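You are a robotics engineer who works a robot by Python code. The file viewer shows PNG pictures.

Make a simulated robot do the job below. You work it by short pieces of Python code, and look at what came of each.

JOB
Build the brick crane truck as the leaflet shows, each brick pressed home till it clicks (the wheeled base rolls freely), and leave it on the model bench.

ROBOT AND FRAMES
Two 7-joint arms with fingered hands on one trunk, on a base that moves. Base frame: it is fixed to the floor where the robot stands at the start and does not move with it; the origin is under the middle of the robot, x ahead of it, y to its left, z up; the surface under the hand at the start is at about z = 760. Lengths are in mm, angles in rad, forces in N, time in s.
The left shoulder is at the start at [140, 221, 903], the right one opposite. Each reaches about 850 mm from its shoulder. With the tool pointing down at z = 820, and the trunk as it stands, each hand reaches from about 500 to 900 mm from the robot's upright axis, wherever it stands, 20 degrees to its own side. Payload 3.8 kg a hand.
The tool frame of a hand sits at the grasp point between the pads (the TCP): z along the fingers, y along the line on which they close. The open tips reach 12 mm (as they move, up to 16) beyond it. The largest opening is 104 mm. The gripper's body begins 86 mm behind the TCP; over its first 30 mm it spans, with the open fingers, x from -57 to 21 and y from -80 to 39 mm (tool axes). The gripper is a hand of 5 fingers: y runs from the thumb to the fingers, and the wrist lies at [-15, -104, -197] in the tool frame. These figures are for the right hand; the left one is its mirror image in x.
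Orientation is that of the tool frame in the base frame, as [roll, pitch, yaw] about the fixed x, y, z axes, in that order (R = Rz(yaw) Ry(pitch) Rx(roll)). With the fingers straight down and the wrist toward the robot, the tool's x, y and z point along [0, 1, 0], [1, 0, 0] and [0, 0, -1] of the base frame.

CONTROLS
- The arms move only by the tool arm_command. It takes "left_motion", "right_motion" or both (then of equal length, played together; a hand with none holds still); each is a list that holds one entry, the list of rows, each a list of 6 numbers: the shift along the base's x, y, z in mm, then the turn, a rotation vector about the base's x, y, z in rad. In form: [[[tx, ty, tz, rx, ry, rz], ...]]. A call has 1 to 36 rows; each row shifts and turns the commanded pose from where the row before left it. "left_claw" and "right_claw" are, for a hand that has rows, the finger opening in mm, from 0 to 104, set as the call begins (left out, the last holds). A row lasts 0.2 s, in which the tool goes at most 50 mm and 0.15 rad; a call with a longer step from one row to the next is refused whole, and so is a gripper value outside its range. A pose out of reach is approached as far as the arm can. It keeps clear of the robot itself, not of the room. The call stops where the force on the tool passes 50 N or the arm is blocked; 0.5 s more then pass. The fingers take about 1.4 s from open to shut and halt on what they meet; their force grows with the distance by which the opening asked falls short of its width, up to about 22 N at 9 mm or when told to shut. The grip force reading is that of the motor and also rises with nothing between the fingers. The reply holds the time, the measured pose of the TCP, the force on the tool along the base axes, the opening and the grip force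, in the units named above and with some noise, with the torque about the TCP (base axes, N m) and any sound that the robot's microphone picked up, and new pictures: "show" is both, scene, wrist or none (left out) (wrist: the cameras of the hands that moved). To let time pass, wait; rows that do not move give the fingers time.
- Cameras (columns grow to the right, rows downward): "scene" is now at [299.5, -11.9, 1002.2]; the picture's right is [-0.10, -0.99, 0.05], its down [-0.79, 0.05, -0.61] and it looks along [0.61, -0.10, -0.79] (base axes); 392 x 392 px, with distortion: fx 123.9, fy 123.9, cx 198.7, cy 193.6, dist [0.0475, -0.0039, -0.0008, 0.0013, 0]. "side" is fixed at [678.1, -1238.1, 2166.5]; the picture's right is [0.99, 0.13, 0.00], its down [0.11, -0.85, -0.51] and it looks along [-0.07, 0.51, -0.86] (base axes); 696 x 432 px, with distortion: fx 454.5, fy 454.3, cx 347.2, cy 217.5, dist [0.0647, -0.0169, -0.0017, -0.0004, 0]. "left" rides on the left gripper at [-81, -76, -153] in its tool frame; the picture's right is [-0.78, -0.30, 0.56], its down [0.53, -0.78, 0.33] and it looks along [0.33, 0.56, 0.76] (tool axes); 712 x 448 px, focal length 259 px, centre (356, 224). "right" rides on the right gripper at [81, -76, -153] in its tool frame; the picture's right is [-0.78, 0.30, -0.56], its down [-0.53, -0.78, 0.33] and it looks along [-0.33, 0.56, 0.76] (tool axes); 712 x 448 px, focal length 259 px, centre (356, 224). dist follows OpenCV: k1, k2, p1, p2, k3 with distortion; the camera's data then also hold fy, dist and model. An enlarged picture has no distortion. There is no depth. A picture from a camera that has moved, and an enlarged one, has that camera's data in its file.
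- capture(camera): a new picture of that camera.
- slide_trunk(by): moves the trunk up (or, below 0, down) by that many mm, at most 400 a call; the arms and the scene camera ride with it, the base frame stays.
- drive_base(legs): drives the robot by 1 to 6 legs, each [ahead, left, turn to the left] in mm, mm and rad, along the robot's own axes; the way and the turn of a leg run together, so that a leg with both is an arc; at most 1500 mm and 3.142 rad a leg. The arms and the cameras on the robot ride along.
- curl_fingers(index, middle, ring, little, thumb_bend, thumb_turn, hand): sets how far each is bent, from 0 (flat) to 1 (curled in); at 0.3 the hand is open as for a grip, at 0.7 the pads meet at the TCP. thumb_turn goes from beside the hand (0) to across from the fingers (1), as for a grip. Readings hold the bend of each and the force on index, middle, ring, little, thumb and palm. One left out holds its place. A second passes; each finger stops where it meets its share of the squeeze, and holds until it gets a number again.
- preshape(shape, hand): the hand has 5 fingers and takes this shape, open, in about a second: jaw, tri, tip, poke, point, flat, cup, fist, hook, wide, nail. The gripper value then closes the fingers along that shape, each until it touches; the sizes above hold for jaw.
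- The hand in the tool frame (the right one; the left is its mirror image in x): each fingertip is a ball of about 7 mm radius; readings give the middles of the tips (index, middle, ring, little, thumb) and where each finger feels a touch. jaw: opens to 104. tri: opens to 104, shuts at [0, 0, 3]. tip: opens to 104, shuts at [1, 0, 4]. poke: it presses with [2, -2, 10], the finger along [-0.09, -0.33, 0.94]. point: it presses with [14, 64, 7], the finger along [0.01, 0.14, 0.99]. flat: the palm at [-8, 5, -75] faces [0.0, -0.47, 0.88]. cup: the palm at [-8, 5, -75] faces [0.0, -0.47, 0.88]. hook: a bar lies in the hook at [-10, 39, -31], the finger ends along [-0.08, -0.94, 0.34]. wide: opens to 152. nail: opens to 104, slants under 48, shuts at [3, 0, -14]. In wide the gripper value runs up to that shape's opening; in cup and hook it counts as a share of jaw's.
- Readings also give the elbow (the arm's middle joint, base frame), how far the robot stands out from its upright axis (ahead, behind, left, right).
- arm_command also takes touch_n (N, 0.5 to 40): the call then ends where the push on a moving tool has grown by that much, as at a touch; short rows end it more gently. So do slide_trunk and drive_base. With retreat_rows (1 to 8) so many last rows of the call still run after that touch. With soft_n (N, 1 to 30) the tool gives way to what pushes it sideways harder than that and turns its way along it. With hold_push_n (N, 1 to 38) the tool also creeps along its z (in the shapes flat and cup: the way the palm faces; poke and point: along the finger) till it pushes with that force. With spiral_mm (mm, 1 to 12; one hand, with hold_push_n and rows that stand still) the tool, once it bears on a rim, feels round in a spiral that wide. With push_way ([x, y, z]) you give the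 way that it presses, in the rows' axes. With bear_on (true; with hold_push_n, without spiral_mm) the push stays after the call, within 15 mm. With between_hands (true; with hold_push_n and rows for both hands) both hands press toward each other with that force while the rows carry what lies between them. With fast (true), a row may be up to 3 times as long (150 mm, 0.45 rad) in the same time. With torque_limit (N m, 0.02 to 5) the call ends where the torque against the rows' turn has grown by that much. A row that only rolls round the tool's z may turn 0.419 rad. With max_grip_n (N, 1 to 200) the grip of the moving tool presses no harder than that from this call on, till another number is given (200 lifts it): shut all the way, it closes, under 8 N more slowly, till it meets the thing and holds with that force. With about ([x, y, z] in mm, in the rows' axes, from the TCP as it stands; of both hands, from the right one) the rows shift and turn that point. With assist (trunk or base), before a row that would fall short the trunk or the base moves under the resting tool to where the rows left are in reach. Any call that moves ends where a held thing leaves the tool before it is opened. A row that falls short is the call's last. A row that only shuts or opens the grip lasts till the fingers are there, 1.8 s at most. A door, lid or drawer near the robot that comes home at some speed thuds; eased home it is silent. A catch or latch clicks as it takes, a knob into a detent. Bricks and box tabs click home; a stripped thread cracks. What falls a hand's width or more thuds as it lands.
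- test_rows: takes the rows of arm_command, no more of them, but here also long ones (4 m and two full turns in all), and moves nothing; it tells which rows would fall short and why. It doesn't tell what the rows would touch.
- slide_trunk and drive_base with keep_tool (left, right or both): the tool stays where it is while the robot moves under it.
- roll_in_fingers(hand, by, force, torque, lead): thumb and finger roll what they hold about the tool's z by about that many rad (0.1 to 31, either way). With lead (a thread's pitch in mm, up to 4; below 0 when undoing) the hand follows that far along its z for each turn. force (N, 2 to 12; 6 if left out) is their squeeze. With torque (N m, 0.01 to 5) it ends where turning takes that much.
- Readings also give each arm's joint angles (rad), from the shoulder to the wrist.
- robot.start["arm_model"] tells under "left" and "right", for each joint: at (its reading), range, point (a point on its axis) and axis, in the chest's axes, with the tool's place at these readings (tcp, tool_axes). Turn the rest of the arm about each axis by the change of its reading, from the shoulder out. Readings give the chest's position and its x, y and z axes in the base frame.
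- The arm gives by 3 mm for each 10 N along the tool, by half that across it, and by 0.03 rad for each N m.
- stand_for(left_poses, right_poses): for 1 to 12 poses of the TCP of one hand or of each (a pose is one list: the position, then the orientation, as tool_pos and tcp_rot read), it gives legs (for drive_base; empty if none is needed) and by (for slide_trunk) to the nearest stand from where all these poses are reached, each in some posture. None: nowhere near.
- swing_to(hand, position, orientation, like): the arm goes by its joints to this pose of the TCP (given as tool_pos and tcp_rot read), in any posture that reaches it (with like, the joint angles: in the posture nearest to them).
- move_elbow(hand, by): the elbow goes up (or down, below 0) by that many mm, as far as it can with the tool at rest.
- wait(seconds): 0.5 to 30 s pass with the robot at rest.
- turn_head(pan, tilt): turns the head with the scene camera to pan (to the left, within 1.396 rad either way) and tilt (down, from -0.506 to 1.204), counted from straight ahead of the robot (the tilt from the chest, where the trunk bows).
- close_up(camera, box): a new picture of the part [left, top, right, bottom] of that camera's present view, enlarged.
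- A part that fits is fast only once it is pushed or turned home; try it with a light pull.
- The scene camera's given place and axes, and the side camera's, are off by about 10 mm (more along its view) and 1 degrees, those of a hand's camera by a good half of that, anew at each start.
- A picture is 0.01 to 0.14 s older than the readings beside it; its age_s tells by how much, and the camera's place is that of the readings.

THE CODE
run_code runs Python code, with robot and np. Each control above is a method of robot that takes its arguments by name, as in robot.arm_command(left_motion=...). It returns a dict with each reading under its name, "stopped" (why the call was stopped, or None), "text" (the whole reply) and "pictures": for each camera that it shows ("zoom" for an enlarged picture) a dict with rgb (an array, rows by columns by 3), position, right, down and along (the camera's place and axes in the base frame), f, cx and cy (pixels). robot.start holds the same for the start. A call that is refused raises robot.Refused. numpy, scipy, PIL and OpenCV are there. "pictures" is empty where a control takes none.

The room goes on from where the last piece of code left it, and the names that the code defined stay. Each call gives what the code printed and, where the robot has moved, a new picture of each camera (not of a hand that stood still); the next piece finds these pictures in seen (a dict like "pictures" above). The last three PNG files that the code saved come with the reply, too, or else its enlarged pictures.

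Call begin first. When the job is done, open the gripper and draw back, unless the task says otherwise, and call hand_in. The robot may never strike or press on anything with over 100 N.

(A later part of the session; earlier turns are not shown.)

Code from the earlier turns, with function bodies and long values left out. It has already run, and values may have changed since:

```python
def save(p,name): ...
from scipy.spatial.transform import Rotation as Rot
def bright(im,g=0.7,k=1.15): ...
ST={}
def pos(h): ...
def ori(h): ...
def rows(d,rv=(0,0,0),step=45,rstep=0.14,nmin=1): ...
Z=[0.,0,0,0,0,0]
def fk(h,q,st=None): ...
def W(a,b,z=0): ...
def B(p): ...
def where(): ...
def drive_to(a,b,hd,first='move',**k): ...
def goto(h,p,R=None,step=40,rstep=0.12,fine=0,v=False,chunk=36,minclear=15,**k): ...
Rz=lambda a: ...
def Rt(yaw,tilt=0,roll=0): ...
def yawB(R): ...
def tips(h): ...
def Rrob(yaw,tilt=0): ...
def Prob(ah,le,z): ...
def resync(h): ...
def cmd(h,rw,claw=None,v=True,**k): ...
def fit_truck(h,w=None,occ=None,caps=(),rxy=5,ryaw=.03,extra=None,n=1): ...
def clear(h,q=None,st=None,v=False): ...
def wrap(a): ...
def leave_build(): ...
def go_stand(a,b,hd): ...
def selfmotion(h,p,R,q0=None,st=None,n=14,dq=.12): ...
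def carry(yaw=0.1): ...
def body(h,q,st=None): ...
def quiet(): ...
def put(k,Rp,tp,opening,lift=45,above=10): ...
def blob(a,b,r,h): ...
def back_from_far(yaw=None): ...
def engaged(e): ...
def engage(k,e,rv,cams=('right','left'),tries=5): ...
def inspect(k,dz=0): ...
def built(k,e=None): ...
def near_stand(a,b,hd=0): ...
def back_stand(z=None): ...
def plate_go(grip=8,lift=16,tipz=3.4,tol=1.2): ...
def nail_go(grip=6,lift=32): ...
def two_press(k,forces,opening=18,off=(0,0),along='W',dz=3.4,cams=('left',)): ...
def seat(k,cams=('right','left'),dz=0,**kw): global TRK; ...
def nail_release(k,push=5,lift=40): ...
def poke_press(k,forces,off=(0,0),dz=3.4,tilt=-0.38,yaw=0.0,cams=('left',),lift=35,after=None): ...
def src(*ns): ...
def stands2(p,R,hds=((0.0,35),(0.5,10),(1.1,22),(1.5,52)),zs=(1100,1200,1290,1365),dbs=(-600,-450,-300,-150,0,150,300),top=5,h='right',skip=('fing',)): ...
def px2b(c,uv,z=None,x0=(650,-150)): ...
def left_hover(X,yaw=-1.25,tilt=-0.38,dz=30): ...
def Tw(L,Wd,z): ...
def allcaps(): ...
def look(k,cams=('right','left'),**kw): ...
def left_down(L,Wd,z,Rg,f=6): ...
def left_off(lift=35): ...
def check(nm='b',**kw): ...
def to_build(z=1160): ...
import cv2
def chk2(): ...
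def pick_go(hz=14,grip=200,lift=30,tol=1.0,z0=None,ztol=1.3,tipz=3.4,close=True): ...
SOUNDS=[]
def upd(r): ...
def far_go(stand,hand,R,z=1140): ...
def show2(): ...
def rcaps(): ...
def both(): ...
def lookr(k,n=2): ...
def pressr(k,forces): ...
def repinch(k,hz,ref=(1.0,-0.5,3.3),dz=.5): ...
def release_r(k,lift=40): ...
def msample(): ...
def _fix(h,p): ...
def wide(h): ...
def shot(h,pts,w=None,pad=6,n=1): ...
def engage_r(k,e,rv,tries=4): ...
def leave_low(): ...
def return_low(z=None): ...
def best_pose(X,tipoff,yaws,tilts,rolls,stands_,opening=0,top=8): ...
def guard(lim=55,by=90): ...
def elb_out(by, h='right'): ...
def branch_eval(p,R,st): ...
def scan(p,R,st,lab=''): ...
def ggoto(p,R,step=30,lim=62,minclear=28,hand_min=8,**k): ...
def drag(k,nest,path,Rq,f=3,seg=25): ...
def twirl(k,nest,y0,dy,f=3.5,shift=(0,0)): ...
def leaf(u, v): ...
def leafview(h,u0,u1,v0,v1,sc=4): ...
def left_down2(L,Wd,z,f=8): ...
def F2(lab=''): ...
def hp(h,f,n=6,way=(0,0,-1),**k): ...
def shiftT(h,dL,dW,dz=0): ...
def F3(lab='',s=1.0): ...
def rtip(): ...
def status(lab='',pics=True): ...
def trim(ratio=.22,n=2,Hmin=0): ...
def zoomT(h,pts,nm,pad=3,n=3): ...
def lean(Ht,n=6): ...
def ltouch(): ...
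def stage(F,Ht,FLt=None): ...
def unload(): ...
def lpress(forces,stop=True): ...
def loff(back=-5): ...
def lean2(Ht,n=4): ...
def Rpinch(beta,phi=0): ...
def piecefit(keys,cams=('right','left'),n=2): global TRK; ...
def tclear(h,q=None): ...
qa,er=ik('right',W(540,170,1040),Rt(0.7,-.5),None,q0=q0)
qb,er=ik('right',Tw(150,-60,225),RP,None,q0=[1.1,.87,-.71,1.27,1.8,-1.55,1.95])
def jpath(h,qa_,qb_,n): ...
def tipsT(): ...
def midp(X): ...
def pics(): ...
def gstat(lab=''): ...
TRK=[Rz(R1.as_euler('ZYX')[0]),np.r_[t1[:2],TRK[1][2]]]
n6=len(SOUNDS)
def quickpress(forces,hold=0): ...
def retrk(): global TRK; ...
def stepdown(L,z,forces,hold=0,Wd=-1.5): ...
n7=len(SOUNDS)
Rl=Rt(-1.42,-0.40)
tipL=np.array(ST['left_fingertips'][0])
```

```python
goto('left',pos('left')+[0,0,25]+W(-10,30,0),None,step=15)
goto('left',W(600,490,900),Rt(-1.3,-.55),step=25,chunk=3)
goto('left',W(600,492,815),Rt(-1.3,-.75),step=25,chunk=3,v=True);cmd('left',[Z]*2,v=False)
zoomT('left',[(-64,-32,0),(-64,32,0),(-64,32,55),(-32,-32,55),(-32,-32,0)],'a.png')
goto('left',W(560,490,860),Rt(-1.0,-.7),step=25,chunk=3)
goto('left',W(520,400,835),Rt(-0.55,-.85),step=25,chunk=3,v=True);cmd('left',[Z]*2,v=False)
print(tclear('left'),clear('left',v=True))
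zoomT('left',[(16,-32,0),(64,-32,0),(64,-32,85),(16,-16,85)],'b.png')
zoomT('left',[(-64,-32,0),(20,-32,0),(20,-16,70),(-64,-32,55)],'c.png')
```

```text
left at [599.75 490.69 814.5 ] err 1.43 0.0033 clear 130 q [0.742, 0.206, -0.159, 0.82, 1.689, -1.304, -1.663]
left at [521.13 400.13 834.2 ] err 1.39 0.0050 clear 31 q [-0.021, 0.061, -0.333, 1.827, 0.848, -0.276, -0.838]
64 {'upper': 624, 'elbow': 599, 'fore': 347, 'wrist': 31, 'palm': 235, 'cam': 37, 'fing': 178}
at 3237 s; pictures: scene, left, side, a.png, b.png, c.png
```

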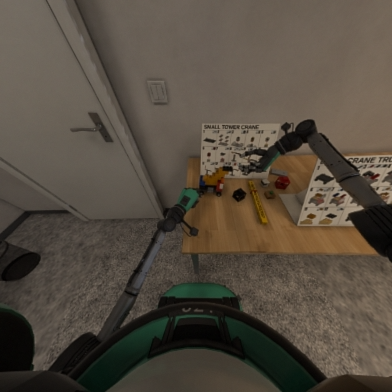

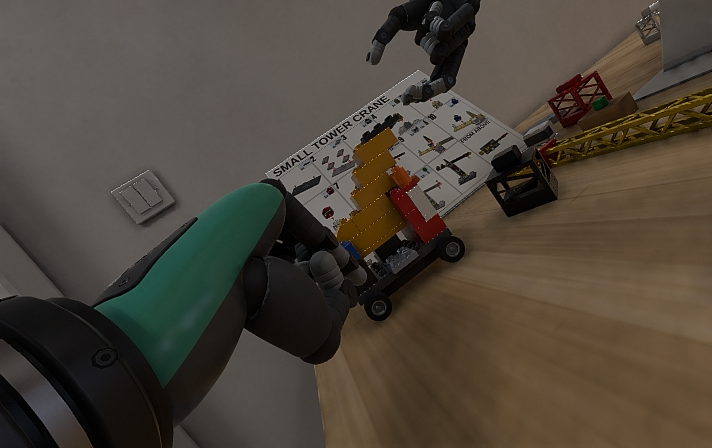

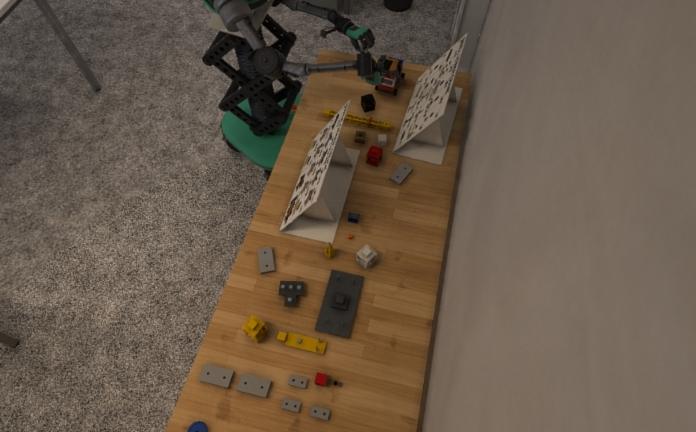

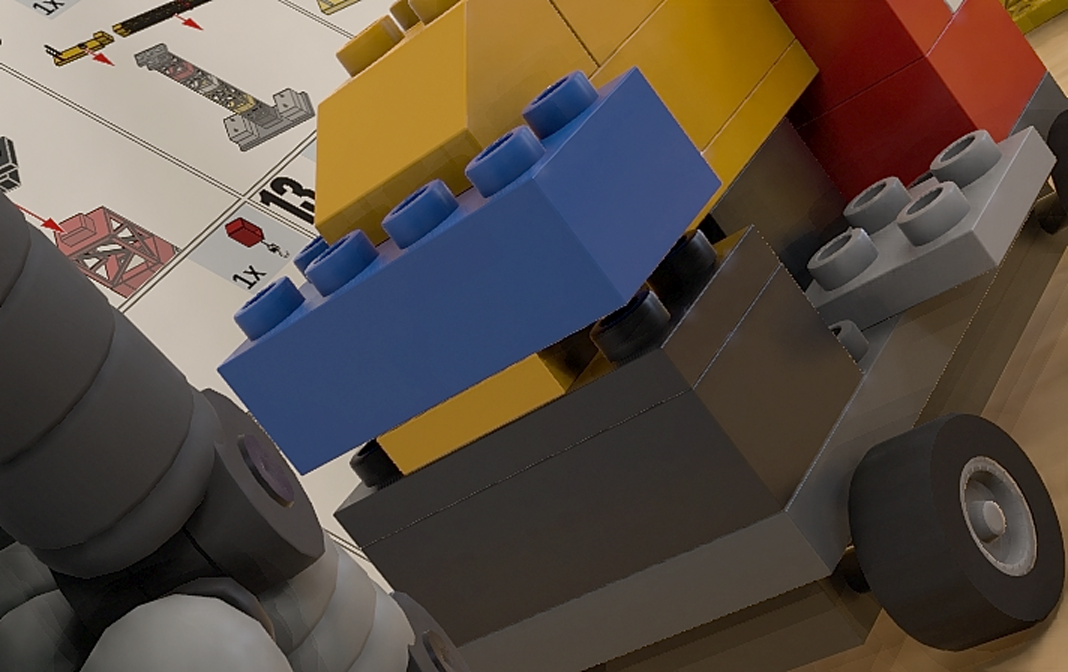

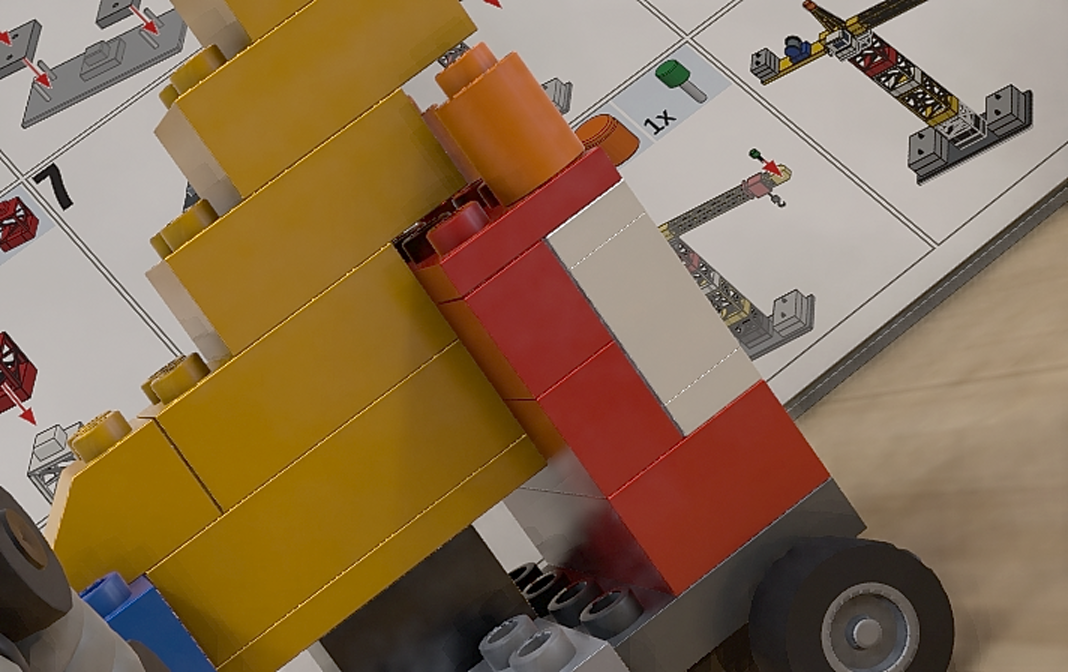

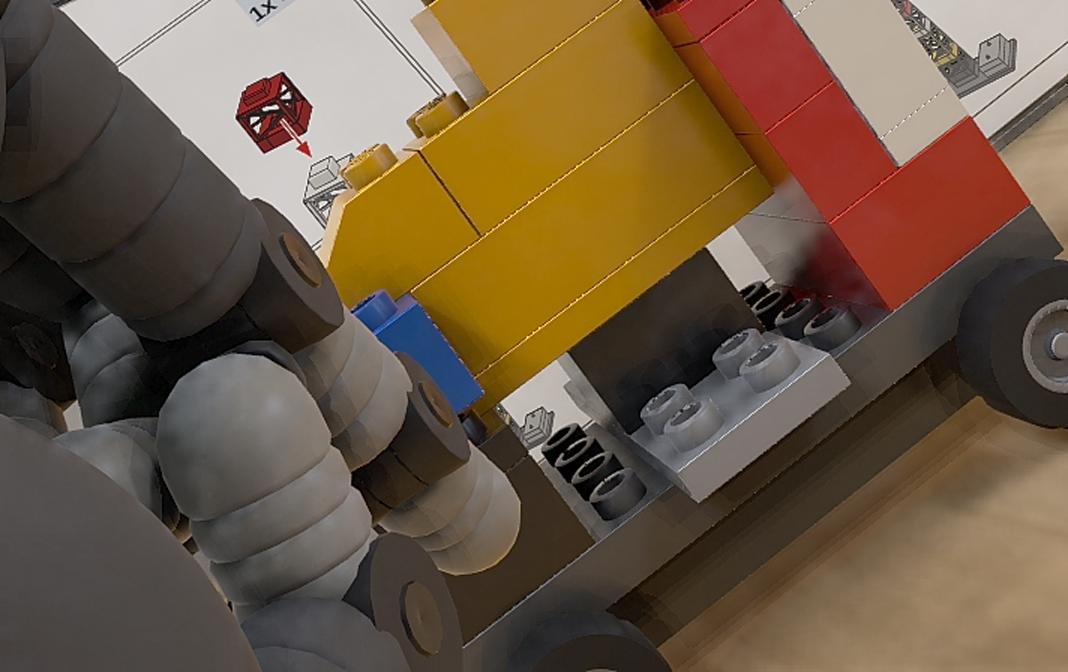

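```python
n8=len(SOUNDS)
goto('left',W(500,430,930),Rt(-0.6,-.6),step=25,chunk=3)
goto('left',W(470,600,960),Rt(-0.6,-.15),step=30,chunk=3)
goto('left',Prob(430,300,970),Rrob(0),chunk=4)
RPn=ori('right')
ggoto(np.r_[pos('right')[:2],1020],RPn,step=20,lim=30,minclear=20,hand_min=20)
P_,t_,Rm_=fk('right',qb);ggoto(t_,Rot.from_matrix(Rm_),step=20,lim=30,minclear=20,hand_min=20)
jpath('right',np.array(ST['right_joint angles']),qa,10)
goto('right',Prob(470,-200,1020),Rrob(0.1),step=30,chunk=4,v=True)
for h in ('left','right'):
    upd(robot.preshape(shape='jaw',hand=h));cmd(h,[Z],claw=100,max_grip_n=200,v=False)
drive_to(-110,where()[1],0);resync('left');resync('right');upd(robot.wait(seconds=3))
print(B(pos('left')),B(pos('right')),ST['left_opening'],ST['right_opening'],SOUNDS[n8:])
a=robot.start['pictures']['side']['rgb'];b=robot.capture(camera='side')['pictures']['side']['rgb']
crop=lambda im:cv2.resize(bright(np.ascontiguousarray(im[30:432,170:490]).astype(np.uint8)),None,fx=2,fy=2,interpolation=cv2.INTER_CUBIC)
save(np.hstack([crop(a),crop(b)]),'a.png')
save(bright(robot.close_up(camera='side',box=[335,35,455,115])['pictures']['zoom']['rgb']),'b.png')
zoomT('right',[(-70,-50,-32),(96,-50,-32),(96,16,140),(-64,32,60)],'c.png')
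```

```text
at [ 612.9   211.94 1019.8 ] {'upper': 233, 'elbow': 208, 'fore': 99, 'wrist': 94, 'palm': 100, 'cam': 152, 'fing': 146} [1.176, 0.682, -0.646, 1.124, 1.648, -1.621, 1.972] [ 260.   19. 1081.]
at [ 552.31  217.13 1016.7 ] {'upper': 263, 'elbow': 238, 'fore': 111, 'wrist': 94, 'palm': 100, 'cam': 122, 'fing': 142} [0.962, 0.859, -0.557, 1.494, 1.724, -1.555, 2.114] [ 208.  -22. 1058.]
[ 537.72  171.35 1041.7 ] [0.463, 1.079, -0.148, 1.97, 1.524, -0.843, -0.319] 146 129
right at [ 467.93  210.74 1020.3 ] err 1.68 0.0133 clear 180 q [0.874, 0.941, -0.534, 2.236, 0.887, -1.646, 0.761]
drive -> [-109.11  408.     -0.  ] stop: None []
[323.16 708.67 969.9 ] [ 359.43  209.06 1020.3 ] 98.4 98.5 []
at 3270 s; pictures: scene, right, left, side, a.png, b.png, c.png
```

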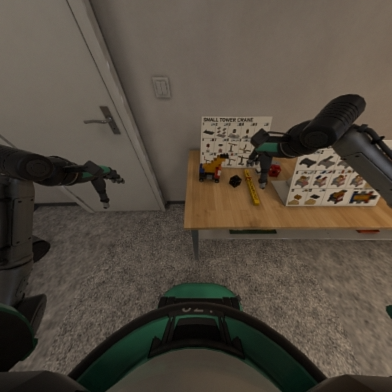

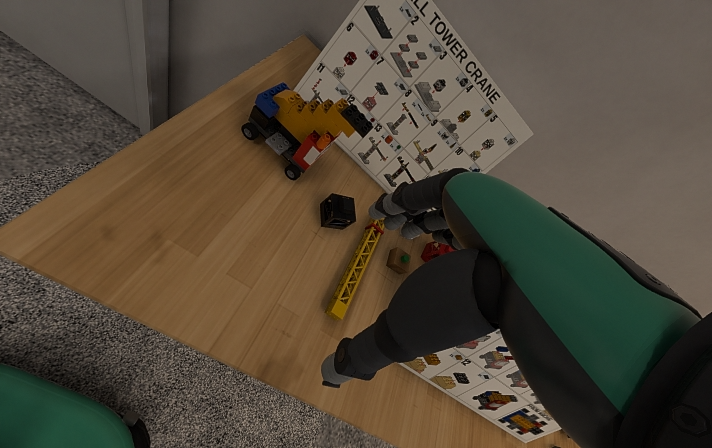

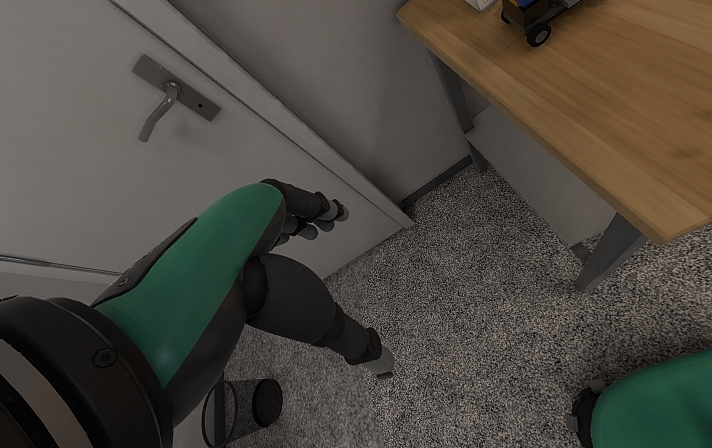

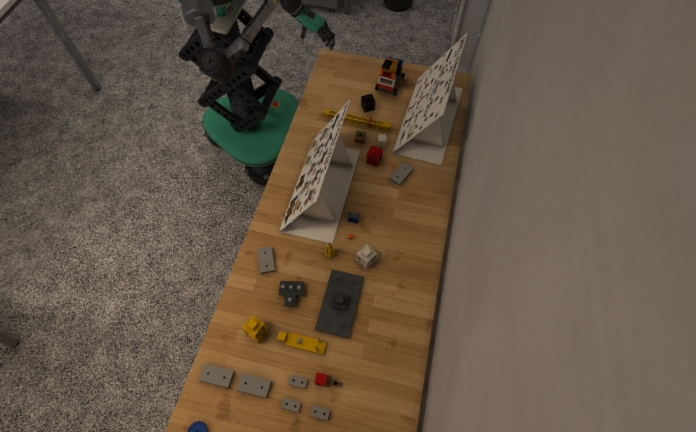

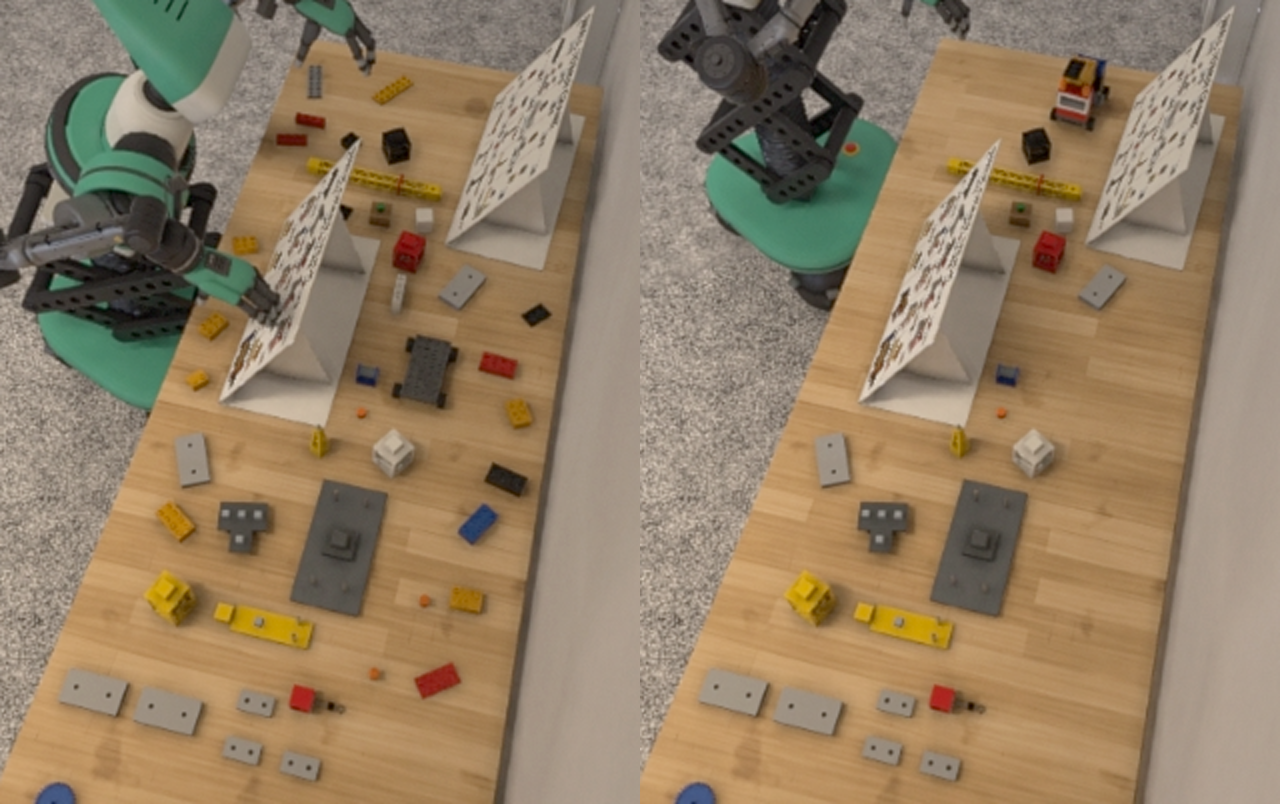

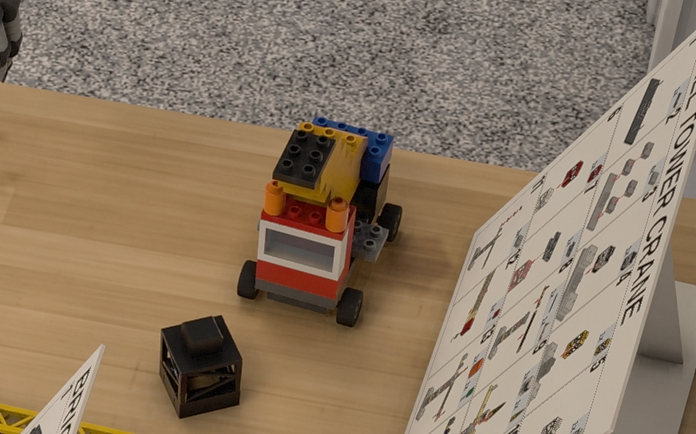

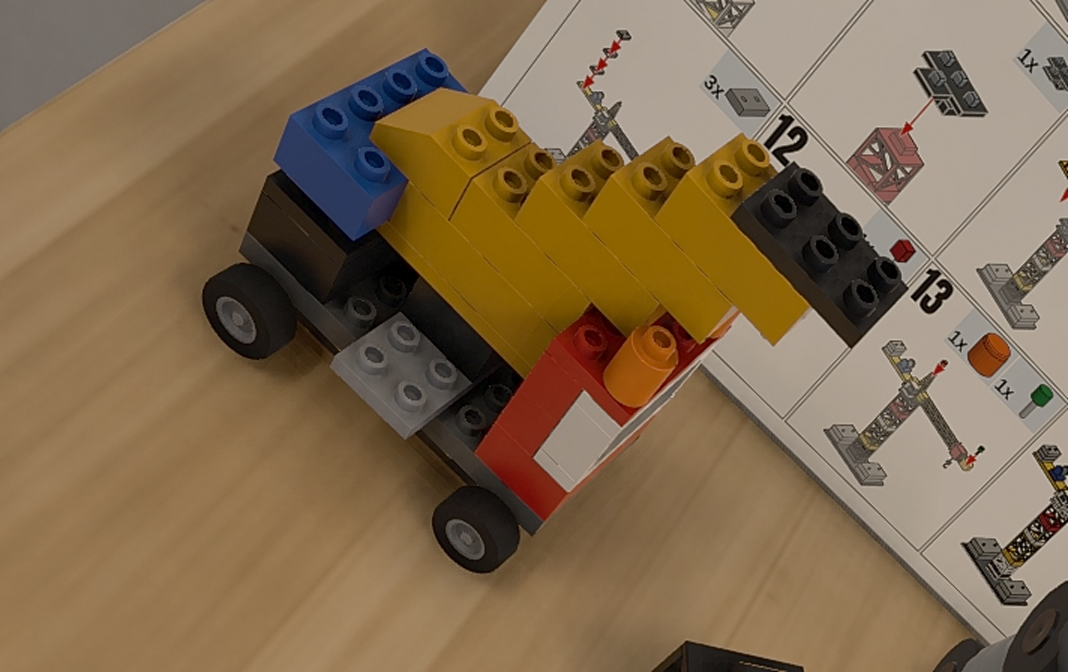

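Request:
hand_in()

```text
Handed in.
```

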